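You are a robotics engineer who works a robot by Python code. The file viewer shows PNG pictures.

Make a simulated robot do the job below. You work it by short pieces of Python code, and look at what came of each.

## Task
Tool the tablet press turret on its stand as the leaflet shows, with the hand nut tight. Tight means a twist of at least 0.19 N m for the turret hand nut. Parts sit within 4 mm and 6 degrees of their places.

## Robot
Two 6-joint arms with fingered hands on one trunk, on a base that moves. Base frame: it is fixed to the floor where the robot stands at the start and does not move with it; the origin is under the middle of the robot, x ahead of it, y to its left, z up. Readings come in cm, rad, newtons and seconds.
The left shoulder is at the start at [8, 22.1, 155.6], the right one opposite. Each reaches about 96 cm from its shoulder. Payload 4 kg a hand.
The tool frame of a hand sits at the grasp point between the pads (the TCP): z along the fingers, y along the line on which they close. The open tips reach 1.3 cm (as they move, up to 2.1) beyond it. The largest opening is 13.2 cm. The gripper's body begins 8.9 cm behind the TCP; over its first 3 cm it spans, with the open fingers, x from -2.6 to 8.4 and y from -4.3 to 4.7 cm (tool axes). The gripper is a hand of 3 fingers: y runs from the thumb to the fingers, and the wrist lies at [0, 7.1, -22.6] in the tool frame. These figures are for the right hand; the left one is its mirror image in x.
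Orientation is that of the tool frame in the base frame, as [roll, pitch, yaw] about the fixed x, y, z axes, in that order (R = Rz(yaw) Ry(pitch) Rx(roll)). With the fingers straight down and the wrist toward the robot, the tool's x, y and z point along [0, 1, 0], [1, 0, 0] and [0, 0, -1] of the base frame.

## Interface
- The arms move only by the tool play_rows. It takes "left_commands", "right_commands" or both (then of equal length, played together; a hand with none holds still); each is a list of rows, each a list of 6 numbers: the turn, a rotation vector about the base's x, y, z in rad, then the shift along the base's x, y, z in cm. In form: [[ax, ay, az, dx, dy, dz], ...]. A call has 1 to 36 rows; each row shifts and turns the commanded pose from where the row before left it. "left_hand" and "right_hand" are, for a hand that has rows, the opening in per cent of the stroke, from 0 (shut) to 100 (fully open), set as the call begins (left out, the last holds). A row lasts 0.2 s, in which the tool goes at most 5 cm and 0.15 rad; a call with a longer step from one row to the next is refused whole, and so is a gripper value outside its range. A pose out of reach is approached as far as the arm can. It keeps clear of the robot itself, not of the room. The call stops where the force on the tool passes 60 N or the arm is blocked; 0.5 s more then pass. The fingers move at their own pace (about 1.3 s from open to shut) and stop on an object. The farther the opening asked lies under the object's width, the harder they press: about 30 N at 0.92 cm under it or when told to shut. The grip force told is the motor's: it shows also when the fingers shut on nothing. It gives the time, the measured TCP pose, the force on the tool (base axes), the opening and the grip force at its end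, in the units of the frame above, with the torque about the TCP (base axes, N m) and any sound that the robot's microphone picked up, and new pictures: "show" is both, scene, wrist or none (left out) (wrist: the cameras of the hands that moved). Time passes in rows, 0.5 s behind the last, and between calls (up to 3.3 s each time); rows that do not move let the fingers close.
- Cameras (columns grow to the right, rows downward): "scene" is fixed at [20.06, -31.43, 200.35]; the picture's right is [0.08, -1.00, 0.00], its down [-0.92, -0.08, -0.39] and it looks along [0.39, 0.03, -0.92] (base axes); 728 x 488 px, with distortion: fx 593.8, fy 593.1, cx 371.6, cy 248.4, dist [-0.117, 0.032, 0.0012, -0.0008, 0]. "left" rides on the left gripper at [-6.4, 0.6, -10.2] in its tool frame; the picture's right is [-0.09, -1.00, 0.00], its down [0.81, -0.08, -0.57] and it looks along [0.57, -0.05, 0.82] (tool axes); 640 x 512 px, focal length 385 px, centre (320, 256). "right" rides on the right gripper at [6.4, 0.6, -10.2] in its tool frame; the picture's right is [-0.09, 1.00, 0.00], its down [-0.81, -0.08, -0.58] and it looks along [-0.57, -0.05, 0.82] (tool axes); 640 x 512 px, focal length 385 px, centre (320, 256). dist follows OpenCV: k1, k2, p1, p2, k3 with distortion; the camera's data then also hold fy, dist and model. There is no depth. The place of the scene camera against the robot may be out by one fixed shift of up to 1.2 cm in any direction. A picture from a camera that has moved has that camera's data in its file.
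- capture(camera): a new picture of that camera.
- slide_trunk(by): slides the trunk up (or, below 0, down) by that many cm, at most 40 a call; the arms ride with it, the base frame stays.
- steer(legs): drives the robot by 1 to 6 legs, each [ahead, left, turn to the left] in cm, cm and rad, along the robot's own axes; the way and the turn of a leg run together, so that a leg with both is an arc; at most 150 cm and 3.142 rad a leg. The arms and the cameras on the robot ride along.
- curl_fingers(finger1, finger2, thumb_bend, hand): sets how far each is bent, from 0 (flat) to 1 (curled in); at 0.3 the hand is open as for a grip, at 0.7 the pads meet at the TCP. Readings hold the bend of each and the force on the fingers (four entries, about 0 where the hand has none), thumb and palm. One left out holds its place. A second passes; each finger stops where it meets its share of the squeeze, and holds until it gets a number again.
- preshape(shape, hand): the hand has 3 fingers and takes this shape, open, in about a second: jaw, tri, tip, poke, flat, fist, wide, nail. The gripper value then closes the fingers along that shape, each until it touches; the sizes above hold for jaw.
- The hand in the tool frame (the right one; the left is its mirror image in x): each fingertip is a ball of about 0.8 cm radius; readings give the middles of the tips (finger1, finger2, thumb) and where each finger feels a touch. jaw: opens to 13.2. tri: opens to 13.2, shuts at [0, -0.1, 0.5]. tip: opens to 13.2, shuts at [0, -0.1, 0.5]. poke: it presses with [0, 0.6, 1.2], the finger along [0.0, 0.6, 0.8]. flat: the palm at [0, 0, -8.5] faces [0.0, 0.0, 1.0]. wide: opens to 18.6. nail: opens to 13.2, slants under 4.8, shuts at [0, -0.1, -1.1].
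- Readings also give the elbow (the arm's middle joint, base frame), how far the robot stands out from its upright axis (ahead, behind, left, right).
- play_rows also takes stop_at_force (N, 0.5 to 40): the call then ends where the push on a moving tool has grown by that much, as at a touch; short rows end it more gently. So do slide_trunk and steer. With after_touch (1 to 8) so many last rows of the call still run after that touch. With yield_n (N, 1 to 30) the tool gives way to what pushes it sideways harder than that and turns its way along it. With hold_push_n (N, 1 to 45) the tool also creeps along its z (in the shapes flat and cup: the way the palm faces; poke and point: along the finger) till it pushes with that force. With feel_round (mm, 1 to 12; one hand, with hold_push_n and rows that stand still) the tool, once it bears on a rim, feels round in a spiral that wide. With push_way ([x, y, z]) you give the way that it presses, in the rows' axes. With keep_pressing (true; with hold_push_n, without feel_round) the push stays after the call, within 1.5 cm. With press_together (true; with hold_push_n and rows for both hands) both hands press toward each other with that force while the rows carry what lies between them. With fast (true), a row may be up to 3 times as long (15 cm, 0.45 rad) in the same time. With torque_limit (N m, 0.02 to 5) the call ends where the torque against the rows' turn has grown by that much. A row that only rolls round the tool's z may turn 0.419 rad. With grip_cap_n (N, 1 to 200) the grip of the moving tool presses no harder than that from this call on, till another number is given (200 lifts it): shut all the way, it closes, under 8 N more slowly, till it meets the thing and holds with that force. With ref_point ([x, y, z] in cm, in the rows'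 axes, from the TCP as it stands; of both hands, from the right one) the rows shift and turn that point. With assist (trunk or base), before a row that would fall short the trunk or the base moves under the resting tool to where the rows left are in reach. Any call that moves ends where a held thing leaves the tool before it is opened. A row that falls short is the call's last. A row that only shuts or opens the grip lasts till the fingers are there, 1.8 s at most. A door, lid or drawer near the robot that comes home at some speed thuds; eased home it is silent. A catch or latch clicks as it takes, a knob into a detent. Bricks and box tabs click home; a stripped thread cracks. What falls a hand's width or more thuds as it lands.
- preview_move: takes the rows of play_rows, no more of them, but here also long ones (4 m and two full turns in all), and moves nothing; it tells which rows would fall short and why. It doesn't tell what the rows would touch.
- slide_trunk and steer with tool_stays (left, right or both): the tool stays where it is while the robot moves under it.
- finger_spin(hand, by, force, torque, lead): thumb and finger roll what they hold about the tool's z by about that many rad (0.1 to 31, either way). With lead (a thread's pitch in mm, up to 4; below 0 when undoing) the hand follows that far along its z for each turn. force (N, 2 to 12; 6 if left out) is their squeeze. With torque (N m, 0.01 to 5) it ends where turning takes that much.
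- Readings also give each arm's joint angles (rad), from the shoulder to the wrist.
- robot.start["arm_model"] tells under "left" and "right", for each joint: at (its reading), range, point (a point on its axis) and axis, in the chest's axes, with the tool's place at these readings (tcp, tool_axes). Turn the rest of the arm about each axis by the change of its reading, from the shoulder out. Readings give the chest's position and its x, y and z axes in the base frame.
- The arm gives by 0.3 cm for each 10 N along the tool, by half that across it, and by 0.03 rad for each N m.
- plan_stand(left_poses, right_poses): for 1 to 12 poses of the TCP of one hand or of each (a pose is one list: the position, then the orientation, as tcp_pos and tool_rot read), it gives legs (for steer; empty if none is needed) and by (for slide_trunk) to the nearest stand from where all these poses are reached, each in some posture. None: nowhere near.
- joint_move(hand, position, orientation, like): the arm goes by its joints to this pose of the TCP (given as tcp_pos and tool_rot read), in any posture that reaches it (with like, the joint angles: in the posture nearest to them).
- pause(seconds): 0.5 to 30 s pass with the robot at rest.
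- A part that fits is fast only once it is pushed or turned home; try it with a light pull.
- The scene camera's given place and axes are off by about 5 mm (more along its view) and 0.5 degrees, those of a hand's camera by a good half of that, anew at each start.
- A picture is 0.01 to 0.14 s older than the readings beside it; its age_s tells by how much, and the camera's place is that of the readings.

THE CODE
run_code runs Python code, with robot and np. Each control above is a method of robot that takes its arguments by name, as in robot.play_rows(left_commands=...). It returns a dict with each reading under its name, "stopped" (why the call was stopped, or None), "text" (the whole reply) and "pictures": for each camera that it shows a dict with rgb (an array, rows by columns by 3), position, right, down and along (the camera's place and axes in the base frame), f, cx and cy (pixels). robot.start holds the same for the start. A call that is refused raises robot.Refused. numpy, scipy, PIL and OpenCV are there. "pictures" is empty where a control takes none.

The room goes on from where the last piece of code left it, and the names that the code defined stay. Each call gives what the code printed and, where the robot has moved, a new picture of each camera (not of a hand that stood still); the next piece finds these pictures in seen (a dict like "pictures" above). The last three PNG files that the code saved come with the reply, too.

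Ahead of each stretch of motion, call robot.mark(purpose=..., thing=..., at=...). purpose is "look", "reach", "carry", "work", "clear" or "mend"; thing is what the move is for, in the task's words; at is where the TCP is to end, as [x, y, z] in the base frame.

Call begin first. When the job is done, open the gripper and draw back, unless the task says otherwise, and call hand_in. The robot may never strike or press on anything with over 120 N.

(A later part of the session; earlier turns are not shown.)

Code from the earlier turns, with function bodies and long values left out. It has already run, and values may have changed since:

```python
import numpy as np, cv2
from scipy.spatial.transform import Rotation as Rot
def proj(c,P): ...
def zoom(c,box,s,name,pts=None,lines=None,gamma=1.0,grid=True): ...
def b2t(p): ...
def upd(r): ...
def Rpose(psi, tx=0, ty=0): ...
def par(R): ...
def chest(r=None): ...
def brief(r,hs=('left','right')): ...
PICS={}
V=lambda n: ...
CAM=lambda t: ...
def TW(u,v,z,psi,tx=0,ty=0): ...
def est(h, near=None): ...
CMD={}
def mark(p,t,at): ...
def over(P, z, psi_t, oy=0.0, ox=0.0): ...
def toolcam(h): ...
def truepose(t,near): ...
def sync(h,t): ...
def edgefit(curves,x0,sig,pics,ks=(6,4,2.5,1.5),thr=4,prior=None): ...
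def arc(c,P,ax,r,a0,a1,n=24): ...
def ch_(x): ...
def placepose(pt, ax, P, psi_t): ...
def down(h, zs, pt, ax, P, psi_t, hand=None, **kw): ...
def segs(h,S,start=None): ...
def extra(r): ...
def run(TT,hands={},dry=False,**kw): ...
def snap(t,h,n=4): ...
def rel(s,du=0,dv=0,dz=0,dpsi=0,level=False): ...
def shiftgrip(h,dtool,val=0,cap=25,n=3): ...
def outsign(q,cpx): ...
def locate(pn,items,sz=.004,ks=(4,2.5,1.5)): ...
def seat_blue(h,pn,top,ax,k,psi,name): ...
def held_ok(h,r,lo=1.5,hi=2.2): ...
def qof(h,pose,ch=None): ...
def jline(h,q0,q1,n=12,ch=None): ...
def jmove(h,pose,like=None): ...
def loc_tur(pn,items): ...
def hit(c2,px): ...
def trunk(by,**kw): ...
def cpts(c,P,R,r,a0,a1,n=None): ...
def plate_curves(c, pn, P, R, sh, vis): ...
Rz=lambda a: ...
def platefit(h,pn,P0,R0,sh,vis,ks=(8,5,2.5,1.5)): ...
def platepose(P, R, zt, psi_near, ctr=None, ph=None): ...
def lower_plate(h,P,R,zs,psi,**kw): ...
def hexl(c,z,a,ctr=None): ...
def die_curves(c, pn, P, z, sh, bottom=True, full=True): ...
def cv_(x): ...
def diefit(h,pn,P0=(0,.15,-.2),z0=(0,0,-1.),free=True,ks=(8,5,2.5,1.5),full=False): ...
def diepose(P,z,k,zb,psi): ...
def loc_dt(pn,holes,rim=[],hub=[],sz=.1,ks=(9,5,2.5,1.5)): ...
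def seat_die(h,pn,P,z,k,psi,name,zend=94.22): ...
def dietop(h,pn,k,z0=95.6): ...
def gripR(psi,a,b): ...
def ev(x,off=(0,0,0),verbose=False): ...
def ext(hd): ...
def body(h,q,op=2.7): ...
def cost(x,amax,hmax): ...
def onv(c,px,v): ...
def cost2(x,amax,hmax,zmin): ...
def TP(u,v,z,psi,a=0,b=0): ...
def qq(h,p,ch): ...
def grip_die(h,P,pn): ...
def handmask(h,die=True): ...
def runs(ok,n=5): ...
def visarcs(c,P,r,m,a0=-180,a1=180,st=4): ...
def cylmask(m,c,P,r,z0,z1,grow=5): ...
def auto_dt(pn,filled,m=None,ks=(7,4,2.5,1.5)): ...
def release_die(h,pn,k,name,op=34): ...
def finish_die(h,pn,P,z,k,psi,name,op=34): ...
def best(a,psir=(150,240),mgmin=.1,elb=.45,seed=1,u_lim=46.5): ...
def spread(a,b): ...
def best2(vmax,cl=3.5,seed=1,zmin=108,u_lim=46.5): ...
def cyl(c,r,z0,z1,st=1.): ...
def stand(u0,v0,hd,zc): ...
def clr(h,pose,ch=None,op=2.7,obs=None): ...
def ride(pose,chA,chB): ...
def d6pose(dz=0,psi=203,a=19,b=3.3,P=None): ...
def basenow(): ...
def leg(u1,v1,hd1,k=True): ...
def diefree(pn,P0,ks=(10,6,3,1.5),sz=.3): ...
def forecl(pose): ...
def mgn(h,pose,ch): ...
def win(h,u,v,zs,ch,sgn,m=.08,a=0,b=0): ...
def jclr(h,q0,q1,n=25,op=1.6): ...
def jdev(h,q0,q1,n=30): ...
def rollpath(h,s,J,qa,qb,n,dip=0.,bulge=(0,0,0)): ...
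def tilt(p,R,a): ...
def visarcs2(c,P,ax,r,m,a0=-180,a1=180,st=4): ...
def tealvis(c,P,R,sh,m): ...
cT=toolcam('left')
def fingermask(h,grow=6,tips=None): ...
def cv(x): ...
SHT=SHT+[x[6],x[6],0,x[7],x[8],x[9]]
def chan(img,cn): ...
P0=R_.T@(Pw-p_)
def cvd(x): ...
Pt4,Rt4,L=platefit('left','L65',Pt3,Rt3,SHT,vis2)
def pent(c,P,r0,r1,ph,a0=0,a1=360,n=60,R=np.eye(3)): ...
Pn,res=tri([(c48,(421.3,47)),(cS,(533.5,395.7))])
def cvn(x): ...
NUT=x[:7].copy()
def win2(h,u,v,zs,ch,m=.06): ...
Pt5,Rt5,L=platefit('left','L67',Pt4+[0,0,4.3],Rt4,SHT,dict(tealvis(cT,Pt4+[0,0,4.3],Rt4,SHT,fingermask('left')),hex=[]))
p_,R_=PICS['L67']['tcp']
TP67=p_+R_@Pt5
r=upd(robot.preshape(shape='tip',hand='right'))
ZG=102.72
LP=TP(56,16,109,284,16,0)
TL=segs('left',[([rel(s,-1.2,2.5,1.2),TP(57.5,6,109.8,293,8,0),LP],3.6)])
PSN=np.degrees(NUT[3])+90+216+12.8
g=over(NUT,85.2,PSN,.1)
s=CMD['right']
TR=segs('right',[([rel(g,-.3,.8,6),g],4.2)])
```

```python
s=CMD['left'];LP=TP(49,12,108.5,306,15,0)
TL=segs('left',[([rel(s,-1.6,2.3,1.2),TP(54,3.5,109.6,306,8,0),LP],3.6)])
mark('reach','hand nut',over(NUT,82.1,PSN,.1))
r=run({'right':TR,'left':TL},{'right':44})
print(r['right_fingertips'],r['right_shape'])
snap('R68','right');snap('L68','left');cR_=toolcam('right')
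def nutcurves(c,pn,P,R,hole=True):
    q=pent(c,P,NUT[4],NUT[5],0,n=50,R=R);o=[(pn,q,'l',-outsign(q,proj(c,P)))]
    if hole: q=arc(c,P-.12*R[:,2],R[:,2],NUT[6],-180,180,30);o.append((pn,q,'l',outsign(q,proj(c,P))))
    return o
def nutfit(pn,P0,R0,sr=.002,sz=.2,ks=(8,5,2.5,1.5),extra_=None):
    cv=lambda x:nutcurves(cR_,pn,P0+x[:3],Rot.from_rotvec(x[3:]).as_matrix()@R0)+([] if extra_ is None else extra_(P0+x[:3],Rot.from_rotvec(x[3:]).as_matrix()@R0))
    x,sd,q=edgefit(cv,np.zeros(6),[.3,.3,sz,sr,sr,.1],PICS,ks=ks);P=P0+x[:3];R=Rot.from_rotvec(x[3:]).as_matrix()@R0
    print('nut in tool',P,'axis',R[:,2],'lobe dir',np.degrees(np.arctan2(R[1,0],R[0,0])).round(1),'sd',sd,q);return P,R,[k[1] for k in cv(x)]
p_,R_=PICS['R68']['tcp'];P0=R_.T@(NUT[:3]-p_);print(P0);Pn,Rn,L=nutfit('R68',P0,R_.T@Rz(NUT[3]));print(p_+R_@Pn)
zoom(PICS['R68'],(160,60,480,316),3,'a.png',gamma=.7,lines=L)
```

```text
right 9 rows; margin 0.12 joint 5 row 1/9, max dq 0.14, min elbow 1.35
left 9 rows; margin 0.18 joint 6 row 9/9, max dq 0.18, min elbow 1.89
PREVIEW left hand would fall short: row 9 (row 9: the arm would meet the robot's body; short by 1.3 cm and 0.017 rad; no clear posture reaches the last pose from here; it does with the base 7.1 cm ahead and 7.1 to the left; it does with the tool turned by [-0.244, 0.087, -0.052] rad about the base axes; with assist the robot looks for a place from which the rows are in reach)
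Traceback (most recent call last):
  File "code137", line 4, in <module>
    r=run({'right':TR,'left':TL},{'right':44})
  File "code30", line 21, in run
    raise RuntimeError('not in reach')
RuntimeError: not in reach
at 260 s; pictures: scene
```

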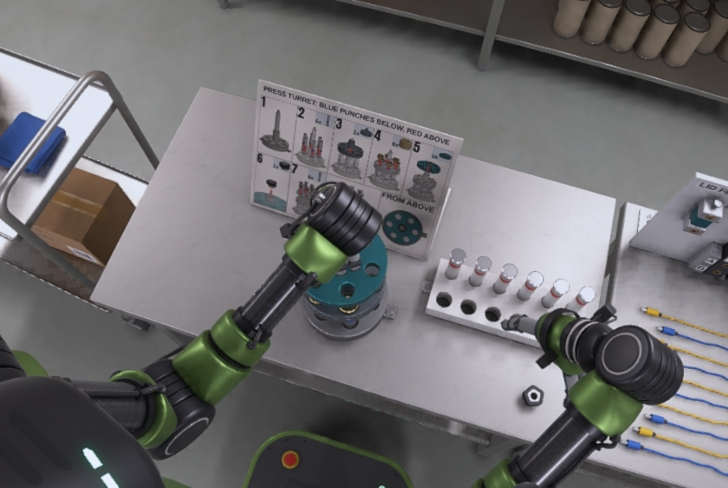

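```python
s=CMD['left'];LP=TP(54,13,108.5,306,12,0)
TL=segs('left',[([rel(s,-1.4,2.3,1.2),TP(56.5,3.5,109.6,306,6,0),LP],3.6)])
mark('reach','hand nut',over(NUT,82.1,PSN,.1))
r=run({'right':TR,'left':TL},{'right':44})
print(r['right_fingertips'],r['right_shape'])
snap('R68','right');snap('L68','left');cR_=toolcam('right')
def nutcurves(c,pn,P,R,hole=True):
    q=pent(c,P,NUT[4],NUT[5],0,n=50,R=R);o=[(pn,q,'l',-outsign(q,proj(c,P)))]
    if hole: q=arc(c,P-.12*R[:,2],R[:,2],NUT[6],-180,180,30);o.append((pn,q,'l',outsign(q,proj(c,P))))
    return o
def nutfit(pn,P0,R0,sr=.002,sz=.2,ks=(8,5,2.5,1.5),extra_=None):
    cv=lambda x:nutcurves(cR_,pn,P0+x[:3],Rot.from_rotvec(x[3:]).as_matrix()@R0)+([] if extra_ is None else extra_(P0+x[:3],Rot.from_rotvec(x[3:]).as_matrix()@R0))
    x,sd,q=edgefit(cv,np.zeros(6),[.3,.3,sz,sr,sr,.1],PICS,ks=ks);P=P0+x[:3];R=Rot.from_rotvec(x[3:]).as_matrix()@R0
    print('nut in tool',P,'axis',R[:,2],'lobe dir',np.degrees(np.arctan2(R[1,0],R[0,0])).round(1),'sd',sd,q);return P,R,[k[1] for k in cv(x)]
p_,R_=PICS['R68']['tcp'];P0=R_.T@(NUT[:3]-p_);print(P0);Pn,Rn,L=nutfit('R68',P0,R_.T@Rz(NUT[3]));print(p_+R_@Pn)
zoom(PICS['R68'],(160,60,480,316),3,'a.png',gamma=.7,lines=L)
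```

```text
right 9 rows; margin 0.12 joint 5 row 1/9, max dq 0.14, min elbow 1.35
left 9 rows; margin 0.25 joint 6 row 9/9, max dq 0.15, min elbow 1.89
t 262.7 stopped None chest [10.32, -20.26, 158.16]
right [ 41.11 -63.61  85.17] par [-48.19  -0.18   0.2 ] F [0.1, -0.2, 0.3] M [0.0, -0.01, 0.01] open 5.8 grip 0.0 q [0.621, -0.056, 0.0, 1.363, 0.714, -1.367, 1.403]
left [ 55.65   0.71 108.35] par [-66.78 -11.24  -5.04] F [-0.9, 0.2, 0.6] M [0.0, -0.02, -0.01] open 5.49 grip 0.1 q [0.321, -0.333, 0.0, 2.279, -0.035, -1.216, -2.765]
   right cmd [ 41.01 -63.75  85.2  311.6    0.     0.  ] est-cmd [ 0.13  0.11  0.13  0.18 -0.02  0.23]
   left cmd [ 55.54   0.71 108.5  293.2  -11.03  -4.73] est-cmd [ 0.04 -0.01 -0.06 -0.05 -0.22 -0.31]
[[1.29, 3.75, 0.5], [-1.17, 3.66, 0.46], [-0.03, -3.85, 0.37]] tip
[0.003 0.254 2.984]
nut in tool [-0.108  0.014  2.936] axis [-0.003  0.003 -1.   ] lobe dir -53.6 sd [0.021 0.005 0.041 0.002 0.002 0.016] [(1.0, 0.25), (1.0, 0.26)]
[ 41.038 -63.578  82.39 ]
at 263 s; pictures: scene, right, left, a.png
```

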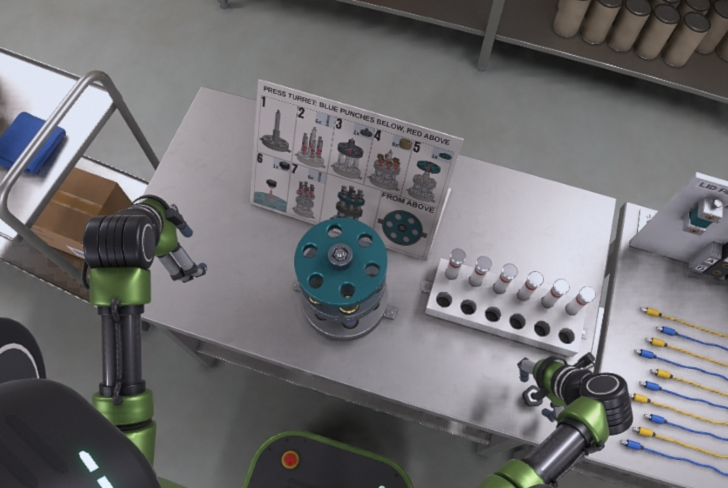

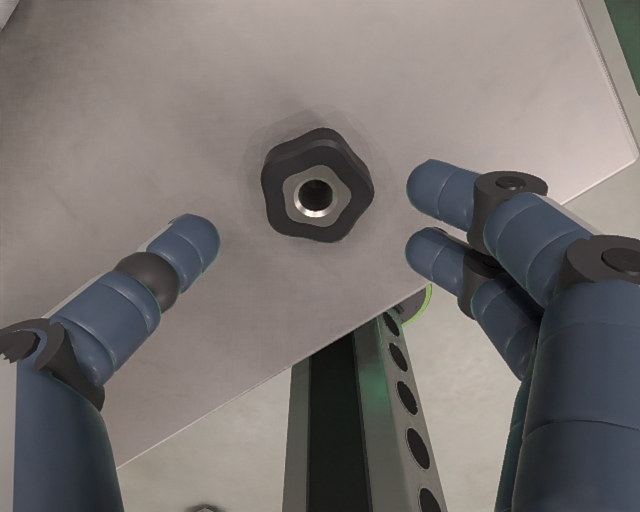

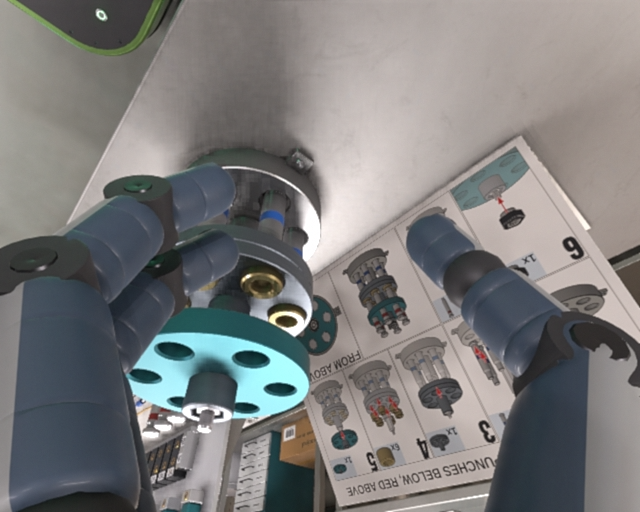

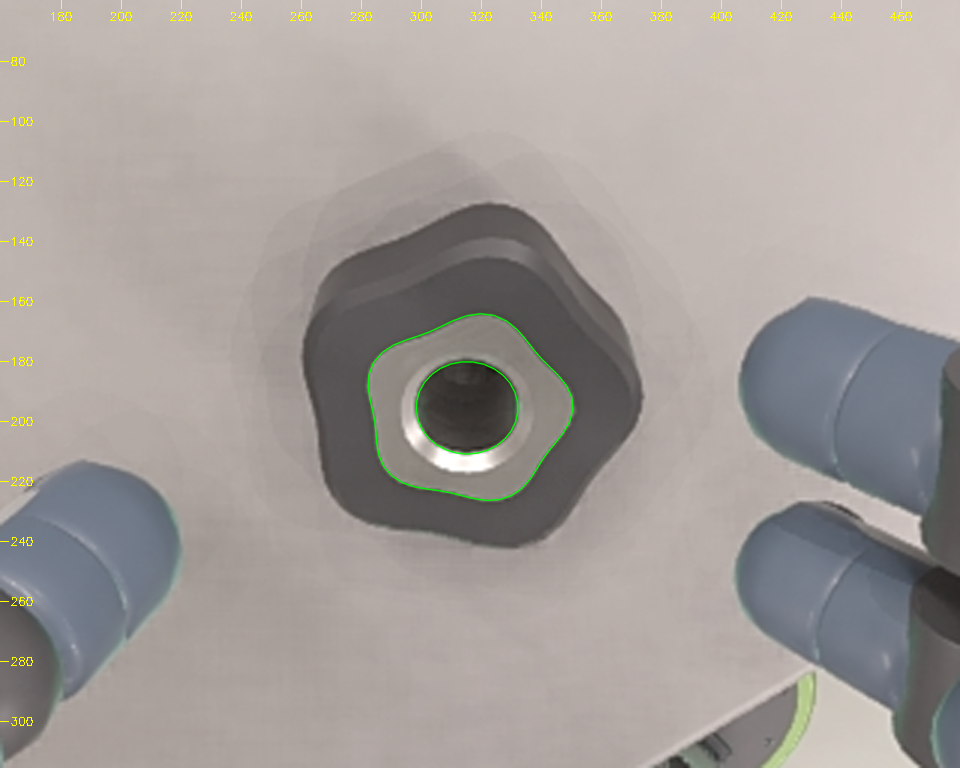

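```python
sync('right','R68');Pw=p_+R_@Pn
g=over(Pw,Pw[2]-.28,PSN,.08)
r=run({'right':segs('right',[([g],1.4)])})
snap('R69','right');p_,R_=PICS['R69']['tcp'];Pn,Rn,L=nutfit('R69',R_.T@(Pw-p_),Rn)
assert abs(Pn[0])<.35 and abs(Pn[1])<.4 and -.6<Pn[2]<.1
r=shiftgrip('right',[Pn[0],Pn[1]-.08,Pn[2]+.28],0,12,3)
snap('R70','right');Pn,Rn,L=nutfit('R70',np.array([0,.08,-.28]),Rn)
print(r['right_touch'])
zoom(PICS['R70'],(160,80,480,336),3,'a.png',gamma=.7,lines=L)
```

```text
sync [ 0.13  0.11  0.13  0.18 -0.02  0.23]
right 4 rows; margin 0.66 joint 5 row 1/4, max dq 0.05, min elbow 1.21
t 263.8 stopped None chest [10.33, -20.27, 158.16]
right [ 41.18 -63.55  81.96] par [-48.7    0.14  -0.15] F [-0.5, 0.3, -0.2] M [0.01, -0.05, 0.0] open 5.8 grip 0.0 q [0.623, -0.023, 0.0, 1.222, 0.74, -1.281, 1.33]
   right cmd [ 41.1  -63.53  82.11 311.6    0.    -0.  ] est-cmd [-0.03  0.07 -0.18 -0.31  0.18 -0.19]
nut in tool [ 0.02   0.119 -0.364] axis [-0.004  0.003 -1.   ] lobe dir -53.9 sd [0.018 0.005 0.028 0.002 0.002 0.014] [(1.0, 0.24), (1.0, 0.5)]
t 265.6 stopped None chest [10.33, -20.27, 158.15]
right [ 41.17 -63.58  81.96] par [-48.7    0.14  -0.15] F [0.6, 0.7, 0.0] M [-0.01, 0.0, -0.03] open 3.4 grip 8.3 q [0.625, -0.023, 0.0, 1.222, 0.74, -1.281, 1.33]
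  tips [[1.22, 2.5, 0.51], [-1.19, 2.43, 0.52], [0.01, -2.54, 0.37]] ff [3.7, 3.7, 0.0, 0.0, 7.5, 0.1]
nut in tool [-0.004  0.049 -0.385] axis [-0.004  0.003 -1.   ] lobe dir -54.5 sd [0.018 0.004 0.027 0.002 0.002 0.014] [(1.0, 0.22), (1.0, 0.51)]
[[0.67, 2.16, 0.48], [-0.77, 1.89, 0.51], [-0.04, -1.93, 0.45]]
at 266 s; pictures: scene, right, a.png
```

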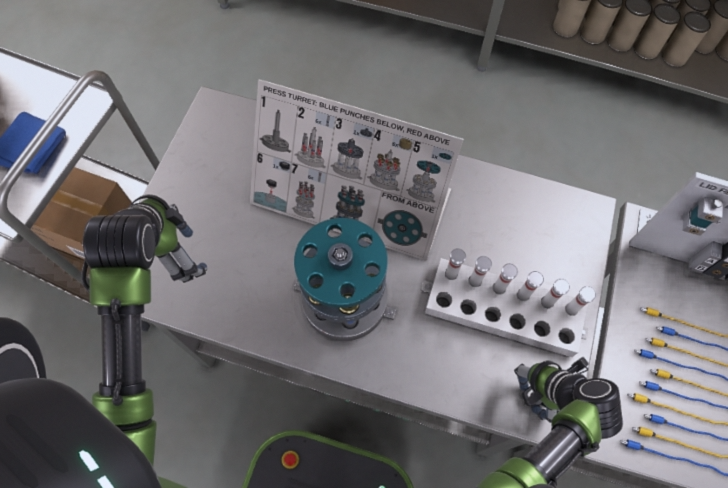

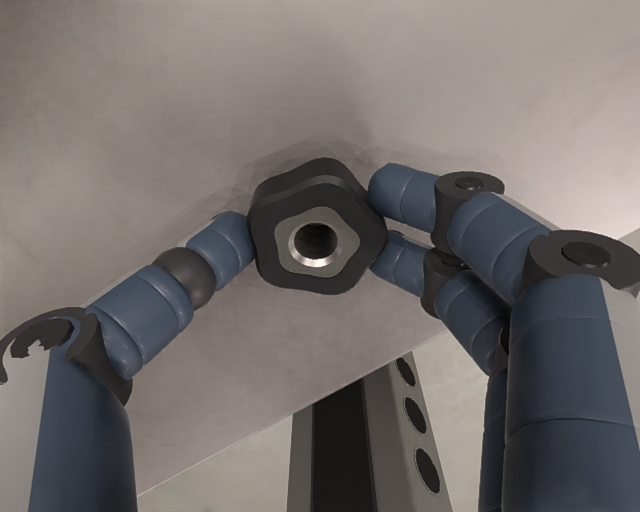

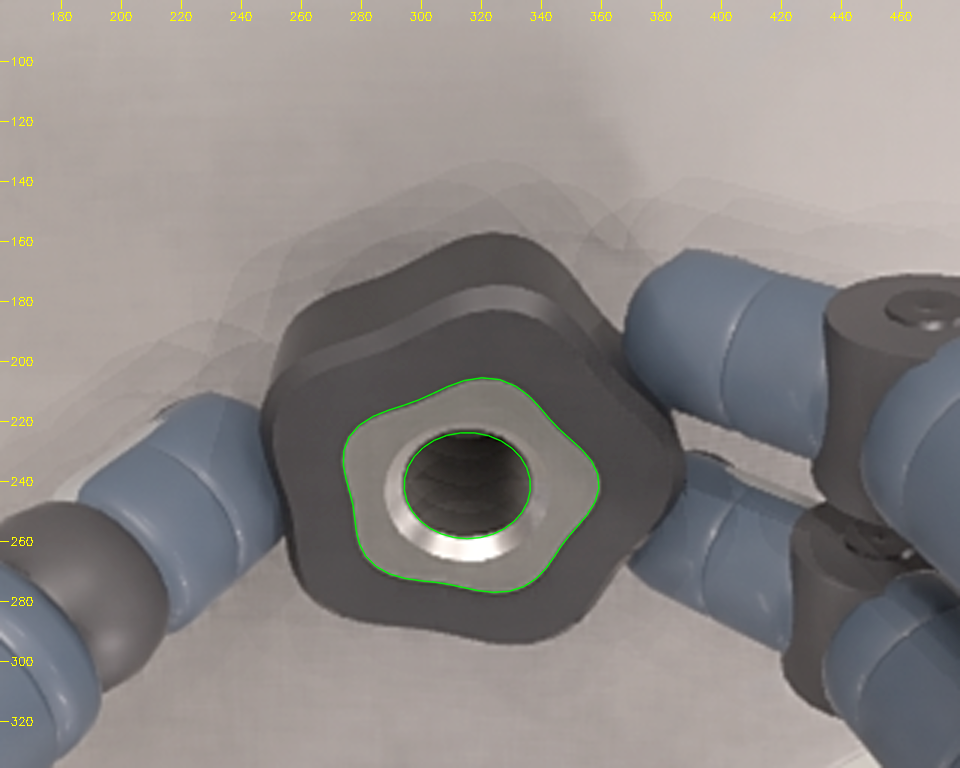

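```python
HN=2.25;CS=np.array([58.49,-24.31])
def nutpose(P,R,zb,psi): z=R[:,2];return placepose(P-z*HN,-z,np.r_[CS,zb],psi)
Rn0=Rn.copy();g=nutpose(Pn,Rn,107.45,388);s=CMD['right']
T=segs('right',[([rel(s,0,0,1.8)],1.5),([TW(54.8,-48,93,333),TW(57.5,-35,104.5,352),TW(60.6,-20,109.9,375),rel(g,-.2,-1.5,.4,-2),g],4.3)])
print(g,[(b2t(t[:3]).round(0),round(mgn('right',t,chest())[0],2)) for t in T[-6:]])
mark('carry','hand nut',nutpose(Pn,Rn,106.5,388))
r=run({'right':T})
snap('R71','right');snap('L71','left')
Pn2,Rn2,L=nutfit('R71',Pn,Rn,sr=.02)
def plate_world(pn,m=None,P0=None,ks=(6,4,2.5,1.5),hub=False):
    # where the teal plate is as this picture sees it; shifts the picture's pose so that it agrees
    c=CAM(pn);P0=np.r_[CS,ZG];R0=Rz(np.radians(17.33));h=PICS[pn]['cam']
    m=fingermask(h) if m is None else m;v=tealvis(c,P0,R0,SHT,m)
    def cv(x):
        o=plate_curves(c,pn,P0+x[:3],Rz(x[3])@R0,SHT,dict(v,hex=[]));return o if hub else o[:-1]
    x,sd,q=edgefit(cv,np.zeros(4),[.25,.25,.25,.003],PICS,ks=ks);L=[k[1] for k in cv(x)];V('p_'+pn)[:3]-=x[:3];print('plate seen off by',x,'sd',sd,len(q),np.mean([k[0] for k in q]).round(2));return L
m=fingermask('right');cv2.ellipse(m,(318,228),(78,78),0,0,360,1,-1)
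La=plate_world('R71',m)
e_=truepose('R71',g[3]);print(e_-g,'nut bottom',e_[:3]+Rpose(*e_[3:])@(Pn2-HN*Rn2[:,2]))
zoom(PICS['R71'],(60,0,580,400),2,'a.png',gamma=.7,lines=L+La)
zoom(PICS['L71'],(140,360,280,480),7,'b.png',gamma=.7)
```

```text
[ 58.48  -24.263 109.315 375.2    -0.232   0.17 ] [(array([ 59., -28., 108.]), np.float64(0.17)), (array([ 60., -24., 109.]), np.float64(0.15)), (array([ 61., -20., 110.]), np.float64(0.14)), (array([ 62., -16., 110.]), np.float64(0.14)), (array([ 62., -12., 110.]), np.float64(0.15)), (array([ 62., -11., 109.]), np.float64(0.16))]
right 17 rows; margin 0.14 joint 5 row 14/17, max dq 0.16, min elbow 1.21
t 270.1 stopped None chest [10.46, -19.94, 158.16]
right [ 58.42 -24.14 109.29] par [15.07 -0.23  0.06] F [0.6, -0.1, -1.1] M [0.01, 0.03, -0.01] open 3.42 grip 12.1 q [-0.473, 0.311, 0.0, 1.616, 0.728, -1.847, 1.803]
   right cmd [ 58.48 -24.26 109.31 375.2   -0.23   0.17] est-cmd [-0.09  0.07 -0.06 -0.13 -0.04 -0.03]
nut in tool [ 0.082  0.087 -0.458] axis [-0.     0.014 -1.   ] lobe dir -54.3 sd [0.023 0.005 0.037 0.01  0.01  0.013] [(1.0, 0.22), (0.83, 0.28)]
plate seen off by [-0.01   0.099  0.106  0.   ] sd [0.005 0.003 0.008 0.001] 8 0.82
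[-0.083 -0.03  -0.162 -0.127 -0.039 -0.032] nut bottom [ 58.487 -24.335 107.361]
at 270 s; pictures: scene, right, a.png, b.png
```

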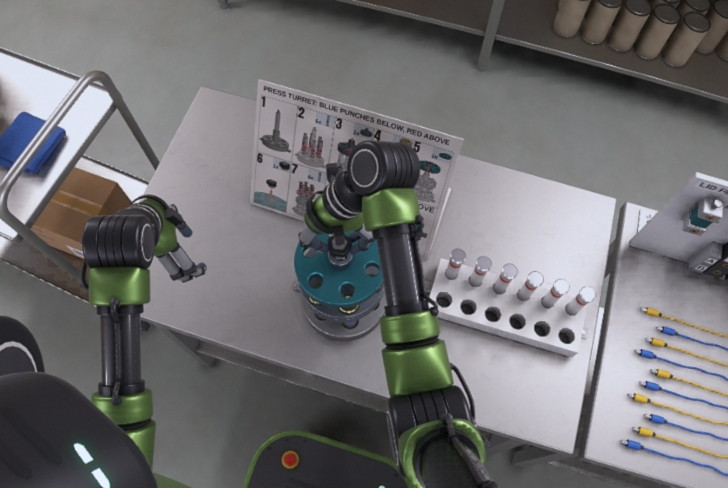

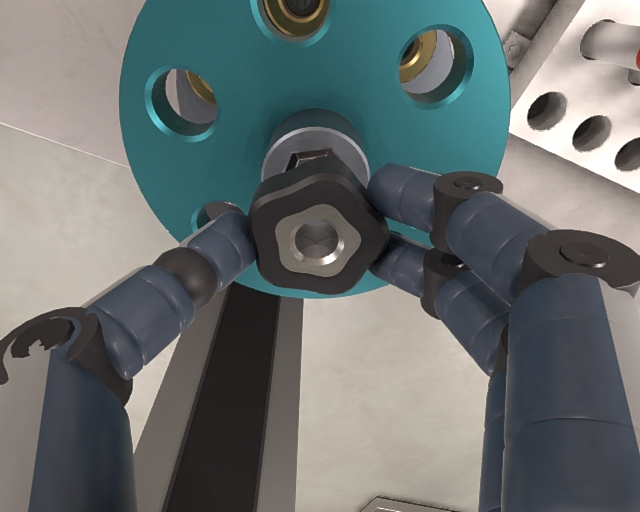

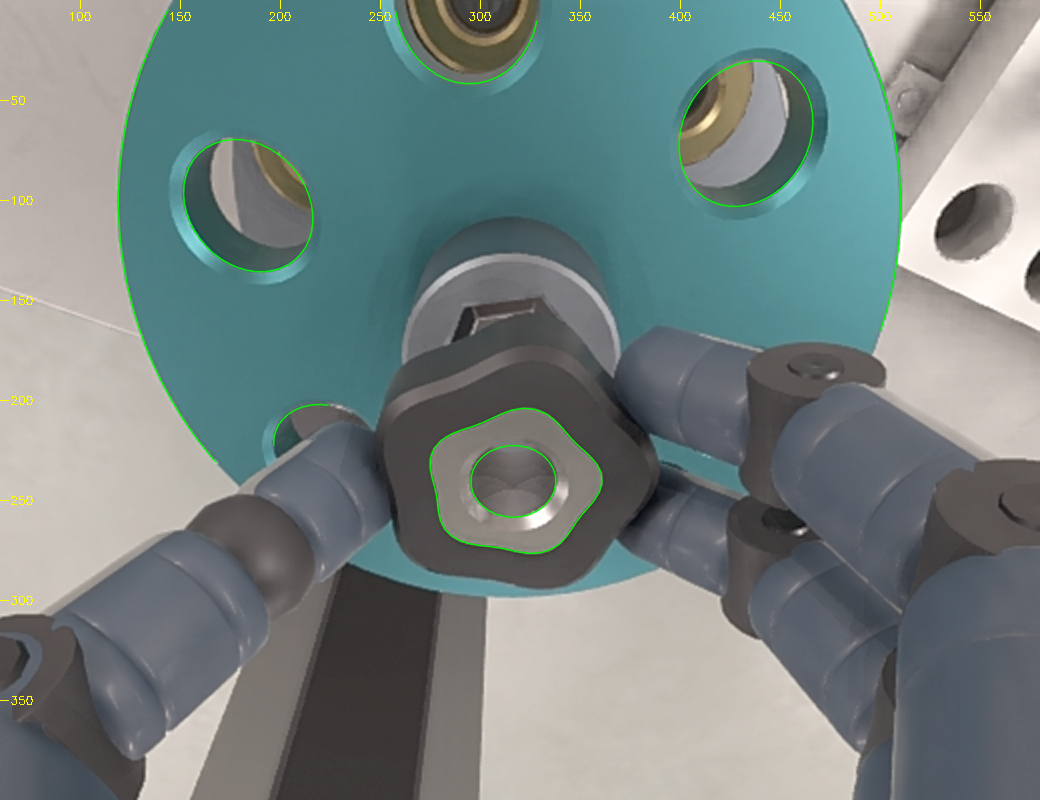

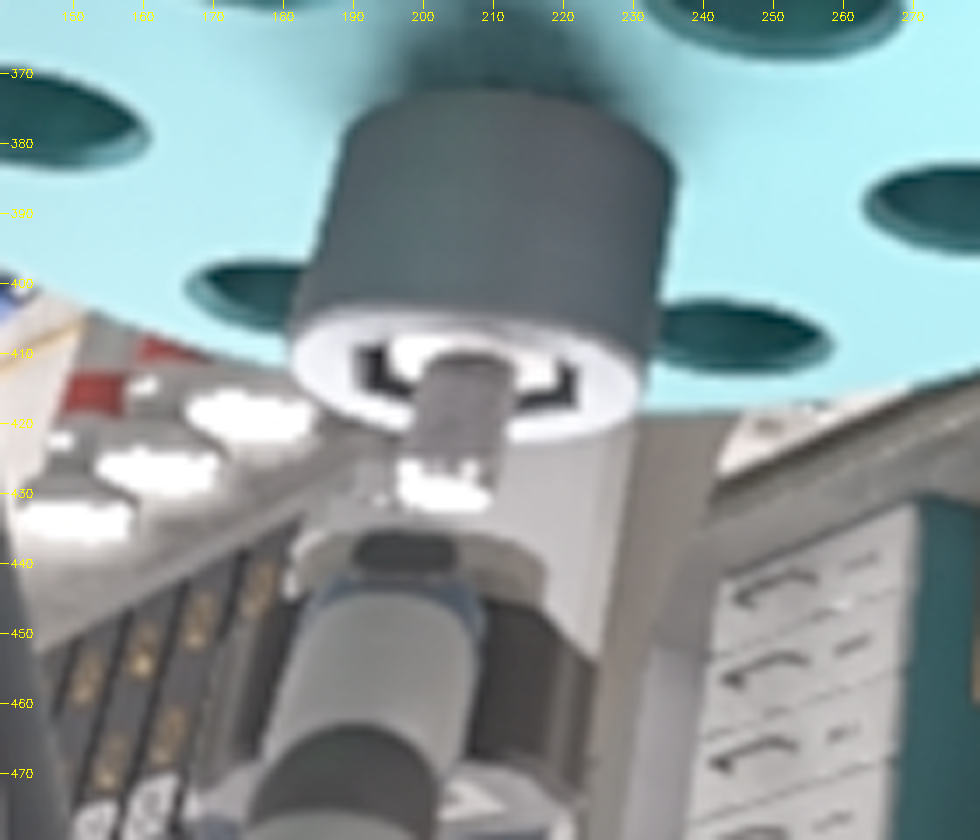

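```python
sync('right','R71');Pn3=(2*Pn+Pn2)/3;zn=np.array([-.002,.006,-1.]);pt=Pn3-HN*zn
r=down('right',[107.1,106.85,106.65,106.5,106.35,106.2,106.05,105.9,105.75,105.6],pt,-zn,CS,388,stop_at_force=3)
print(r['right_finger forces'])
snap('R72','right');snap('L72','left');Pn4,Rn4,L=nutfit('R72',Pn3,Rn,sr=.02);La=plate_world('R72',m)
e_=truepose('R72',g[3]);print('nut bottom',e_[:3]+Rpose(*e_[3:])@(Pn4-HN*Rn4[:,2]))
zoom(PICS['L72'],(140,360,280,480),7,'b.png',gamma=.7)
print([l for l in r['text'].split('\n') if 'allow' in l])
```

```text
sync [-0.08 -0.03 -0.16 -0.13 -0.04 -0.03]
margin 0.16 joint 5 row 1/10, max dq 0.01, min elbow 1.57
t 272.4 stopped stopped in row 9 (right hand): the force on the tool changed by as much as was asked; the commanded pose now lies on the row's line, as far along as the tool got chest [10.43, -19.91, 158.15]
right [ 58.5  -24.21 107.91] par [15.07 -0.23  0.06] F [-1.8, 1.4, -0.4] M [0.0, 0.0, -0.01] open 3.42 grip 11.5 q [-0.473, 0.304, 0.0, 1.588, 0.723, -1.82, 1.777]
  est-cmd [-0.11  0.1   0.51 -0.12  0.16  0.19] point at [ 58.375 -24.207 106.108]
   ["stopped in row 9 (right hand): the force on the tool changed by as much as was asked; the commanded pose now lies on the row's line, as far along as the tool got"]
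[6.1, 5.5, 0.0, 0.0, 11.9, 0.1]
nut in tool [ 0.021  0.013 -0.431] axis [-0.023  0.005 -1.   ] lobe dir -54.1 sd [0.024 0.005 0.038 0.009 0.01  0.013] [(1.0, 0.07), (0.67, 0.39)]
plate seen off by [-0.058  0.169  0.082 -0.   ] sd [0.005 0.003 0.006 0.001] 10 0.86
nut bottom [ 58.463 -24.321 106.048]
["right joints allow a turn about the tool's z of: [1.222, -0.349]"]
at 272 s; pictures: scene, right, b.png
```

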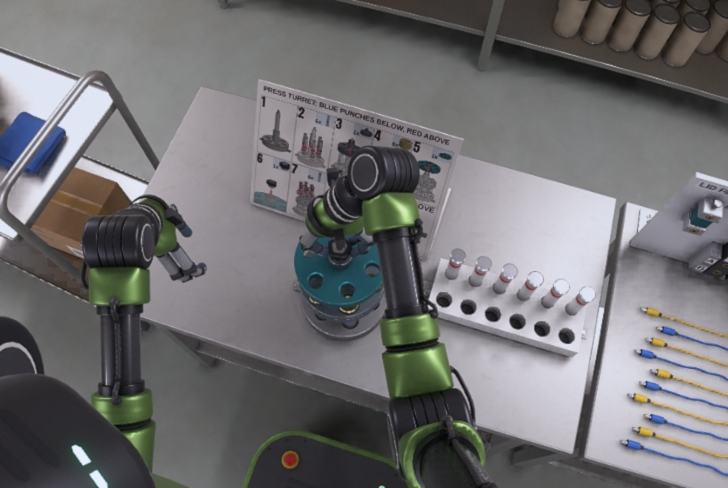

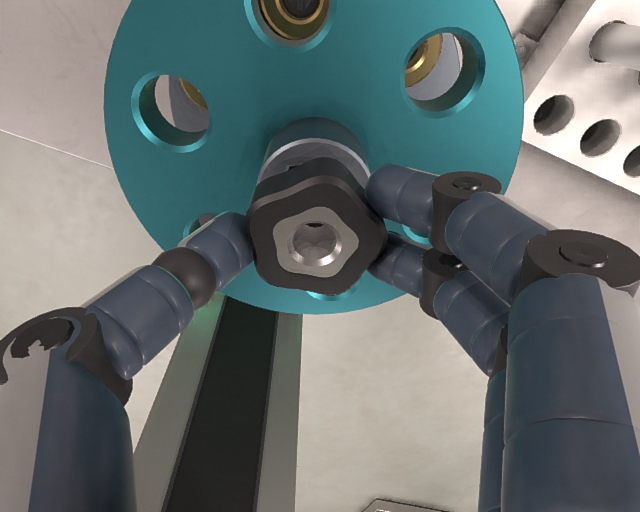

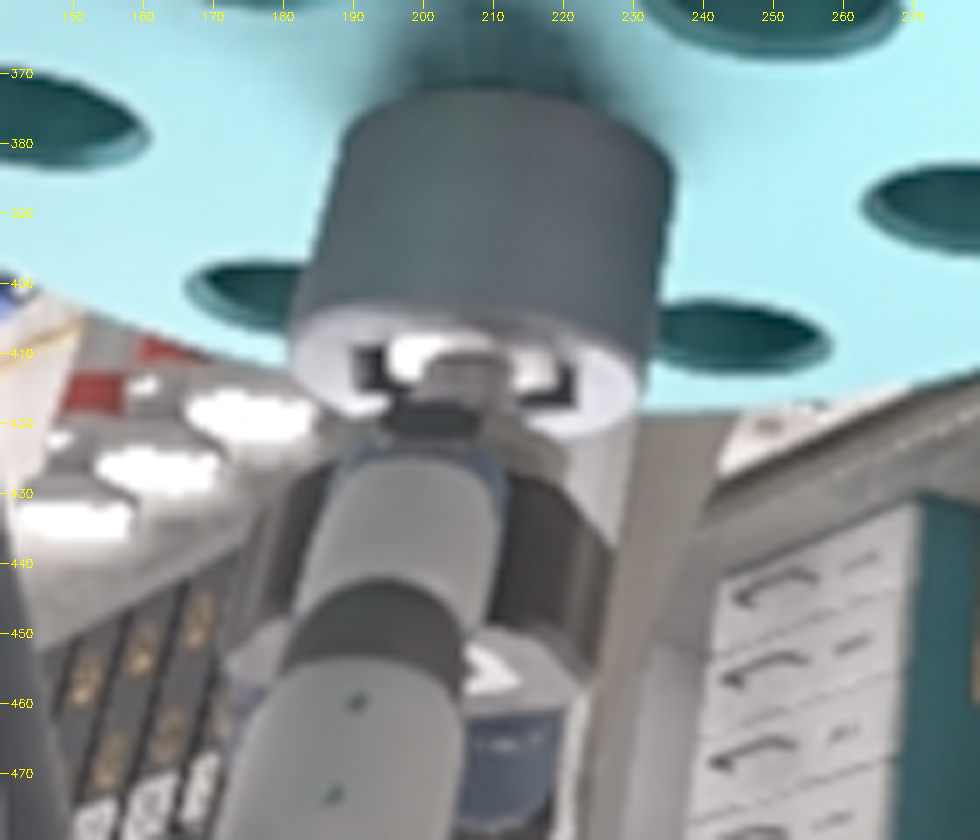

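```python
mark('work','hand nut',rel(CMD['right'],0,0,-.7))
r=upd(robot.finger_spin(hand='right',by=6.3,force=8,torque=0.25,lead=1.75));brief(r,('right',));extra(r);print(r['right_fingertips'],r['right_finger forces'],[l for l in r['text'].split('\n') if 'allow' in l])
CMD['right']=est('right',375);print(CMD['right'])
snap('R73','right');snap('L73','left')
zoom(PICS['L73'],(140,360,280,480),7,'b.png',gamma=.7)
```

```text
t 328.4 stopped None chest [10.42, -19.96, 158.16]
right [ 58.59 -24.25 107.73] par [-15.93  -0.54   0.1 ] F [0.8, 0.1, -0.4] M [0.0, 0.0, -0.01] open 4.54 grip 0.1 q [-0.496, 0.211, 0.0, 1.712, 0.571, -1.518, 2.217]
   ['fingers rolled: 6.301', 'strokes: 8']
[[1.2, 3.0, 0.52], [-1.21, 3.03, 0.53], [-0.01, -3.05, 0.4]] [0.0, 0.0, 0.0, 0.0, 0.1, 0.0] []
[ 58.507 -24.274 107.776 344.09   -0.498   0.062]
at 328 s; pictures: scene, right, b.png
```

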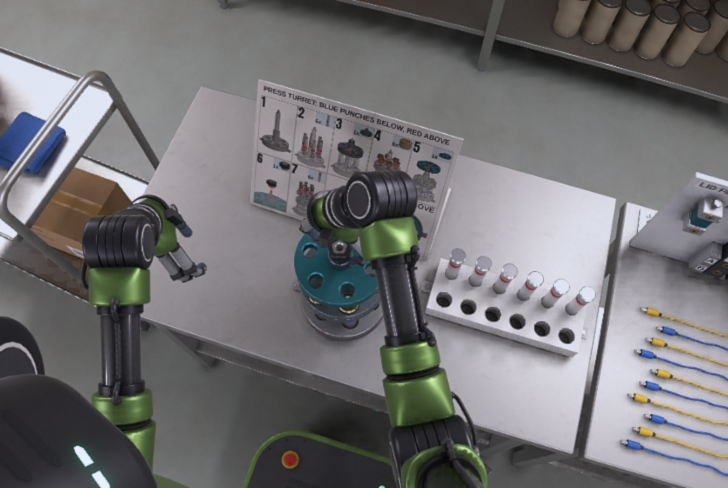

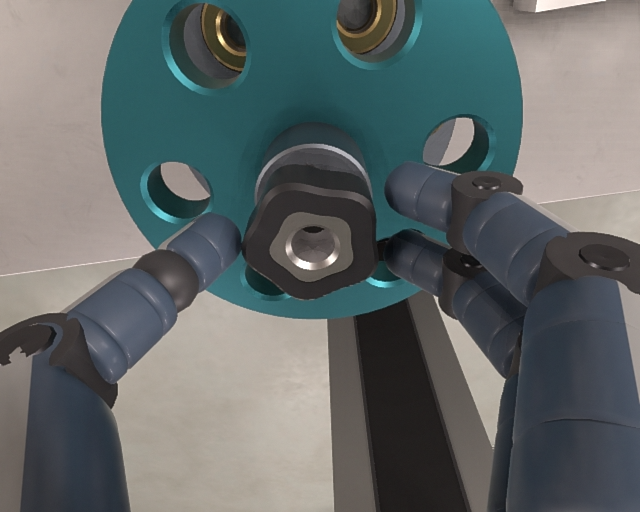

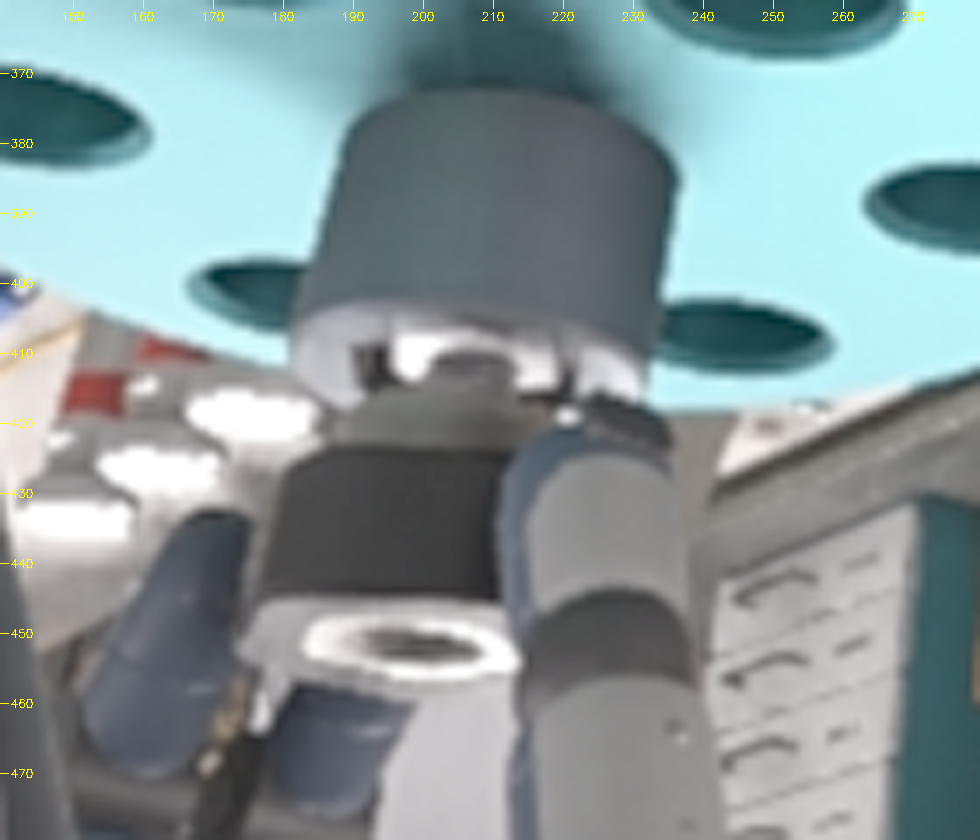

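```python
def nutstate(pn,lobe0=None,ztop0=108.1):
    # nut's top height and lobe direction (base frame), with its axis on the stud
    m=fingermask('right',tips=PICS[pn]['tips']);cv2.ellipse(m,(316,230),(80,80),0,0,360,1,-1);La=plate_world(pn,m);c=CAM(pn);best=None
    for ph in (np.radians(np.arange(0,72,18.)) if lobe0 is None else [np.radians(lobe0)]):
        cv=lambda x:nutcurves(c,pn,np.r_[CS+x[2:4],x[0]],Rz(x[1]))
        x,sd,q=edgefit(cv,[ztop0,ph,0,0],[.4,.3,.03,.03],PICS,ks=(8,5,2.5,1.5))
        sc=q[0][0]-q[0][1]
        if best is None or sc>best[0]: best=(sc,x,sd,q,[k[1] for k in cv(x)])
    _,x,sd,q,L=best;print(pn,'nut top %.3f lobe %.1f off'%(x[0],np.degrees(x[1])%72),x[2:],sd,q);return x[0],np.degrees(x[1])%72,L+La
for pn in ('R72','R73'): zt,lb,L=nutstate(pn)
zoom(PICS['R73'],(180,100,460,330),4,'a.png',gamma=.7,lines=L)
print(truepose('R73',344))
print([ (p,round(mgn('right',TW(62.4,-10.7,107.5,p),chest())[0],2)) for p in range(310,412,6)])
```

```text
plate seen off by [-0.     0.001 -0.002 -0.   ] sd [0.005 0.003 0.006 0.001] 10 0.86
R72 nut top 108.262 lobe 69.3 off [-0.086 -0.029] [0.026 0.014 0.018 0.005] [(1.0, 0.19), (0.7, 0.51)]
plate seen off by [ 0.019  0.064  0.086 -0.002] sd [0.004 0.003 0.005 0.001] 13 0.86
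R73 nut top 108.097 lobe 4.5 off [-0.085  0.044] [0.027 0.014 0.018 0.008] [(1.0, 0.17), (0.8, 0.47)]
[ 58.488 -24.338 107.691 344.09   -0.498   0.062]
[(310, np.float64(-0.04)), (316, np.float64(0.08)), (322, np.float64(0.2)), (328, np.float64(0.31)), (334, np.float64(0.42)), (340, np.float64(0.53)), (346, np.float64(0.59)), (352, np.float64(0.54)), (358, np.float64(0.49)), (364, np.float64(0.43)), (370, np.float64(0.37)), (376, np.float64(0.32)), (382, np.float64(0.26)), (388, np.float64(0.2)), (394, np.float64(0.14)), (400, np.float64(0.08)), (406, np.float64(0.02))]
at 328 s; pictures: a.png
```

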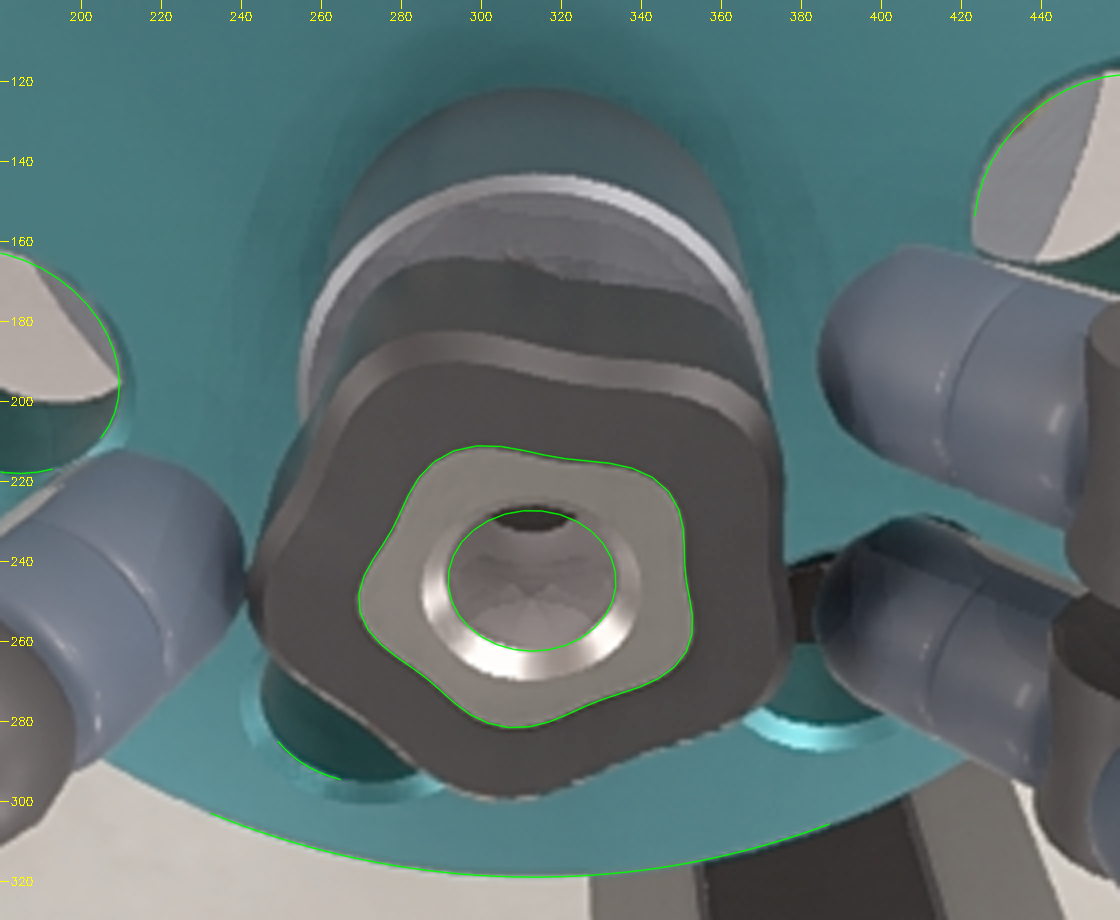

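```python
def rollrows(angs): return [[0,0,float(a),0,0,0] for a in angs]
NS={'z':zt,'lobe':lb,'n':0,'pn':'R73'}
def back(psi_b=None):
    # open and roll counter-clockwise to the next lobe, centring on the way
    e=truepose(NS['pn'],350);tgt=NS['lobe']+90;tgt+=72*np.floor((386.5-tgt)/72) if psi_b is None else psi_b-tgt
    d=np.radians(tgt-e[3]);sh=np.r_[CS,NS['z']-.33]-e[:3];sh=np.where(np.abs(sh)>.04,sh*.8,0);lv=-np.radians(e[4:6])*(.8 if np.abs(e[4:6]).max()>.4 else 0)
    w=np.array([.22,.3,.3,.18]) if d>.8 else np.array([.4,.4,.2]);a0=min(.08,d/4)
    rows=[[float(lv[0]),float(lv[1]),float(a0),*map(float,sh)]]+rollrows((d-a0)*w)
    r=upd(robot.play_rows(right_commands=rows,right_hand=40));assert not r['stopped'],r['stopped']
    NS['psi']=tgt;return r
def turn(angs,tl,cap=8,dz=-.02):
    r=upd(robot.play_rows(right_commands=[[0.]*6]+[[0,0,-float(angs[0]),0,0,dz]]+rollrows(-np.array(angs[1:])),right_hand=0,grip_cap_n=cap,torque_limit=tl))
    NS['n']+=1;pn='N%d'%NS['n'];snap(pn,'right',2);NS['pn']=pn;e=par(PICS[pn]['tcp'][1])[0]%360
    if e<180: e+=360
    print('t',r['clock'],'stopped',r['stopped'],'turned %.1f'%(NS['psi']-e),'F',r['right_wrist_force'],'M',r['right_wrist_torque'],'grip',r['right_grip_force'],'open',r['right_opening']);extra(r)
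    NS['z'],NS['lobe'],NS['L']=nutstate(pn,NS['lobe']-(NS['psi']-e),NS['z']-.03);return r
FA=np.array([.12,.24,.27,.27,.237,.12]);print(np.degrees(FA.sum()))
for i in range(2):
    r=back();print('back',r['clock'],NS['psi'],r['right_wrist_force'],r['right_opening'])
    r=turn(FA,.12)
    if r['stopped']: break
zoom(PICS[NS['pn']],(180,100,460,330),4,'a.png',gamma=.7,lines=NS['L'])
```

```text
72.02079484794449
back 329.6 382.4661411126839 [-0.7, -0.7, -0.1] 5.24
t 332.2 stopped None turned 72.1 F [2.3, -1.1, 0.3] M [-0.04, -0.02, 0.05] grip 8.3 open 3.45
plate seen off by [ 0.114  0.209  0.012 -0.   ] sd [0.003 0.004 0.006 0.001] 9 0.9
N1 nut top 108.055 lobe 6.8 off [-0.038  0.108] [0.028 0.014 0.011 0.016] [(1.0, 0.25), (0.9, 0.5)]
back 333.8 384.75017747314547 [-0.4, 0.4, 0.6] 5.33
t 336.4 stopped None turned 71.9 F [1.8, -0.3, 0.2] M [-0.01, 0.0, 0.03] grip 8.1 open 3.41
plate seen off by [0.044 0.105 0.074 0.001] sd [0.004 0.004 0.006 0.001] 9 0.9
N2 nut top 108.027 lobe 9.4 off [-0.04   0.094] [0.027 0.014 0.011 0.015] [(1.0, 0.22), (0.9, 0.5)]
at 336 s; pictures: scene, right, a.png
```

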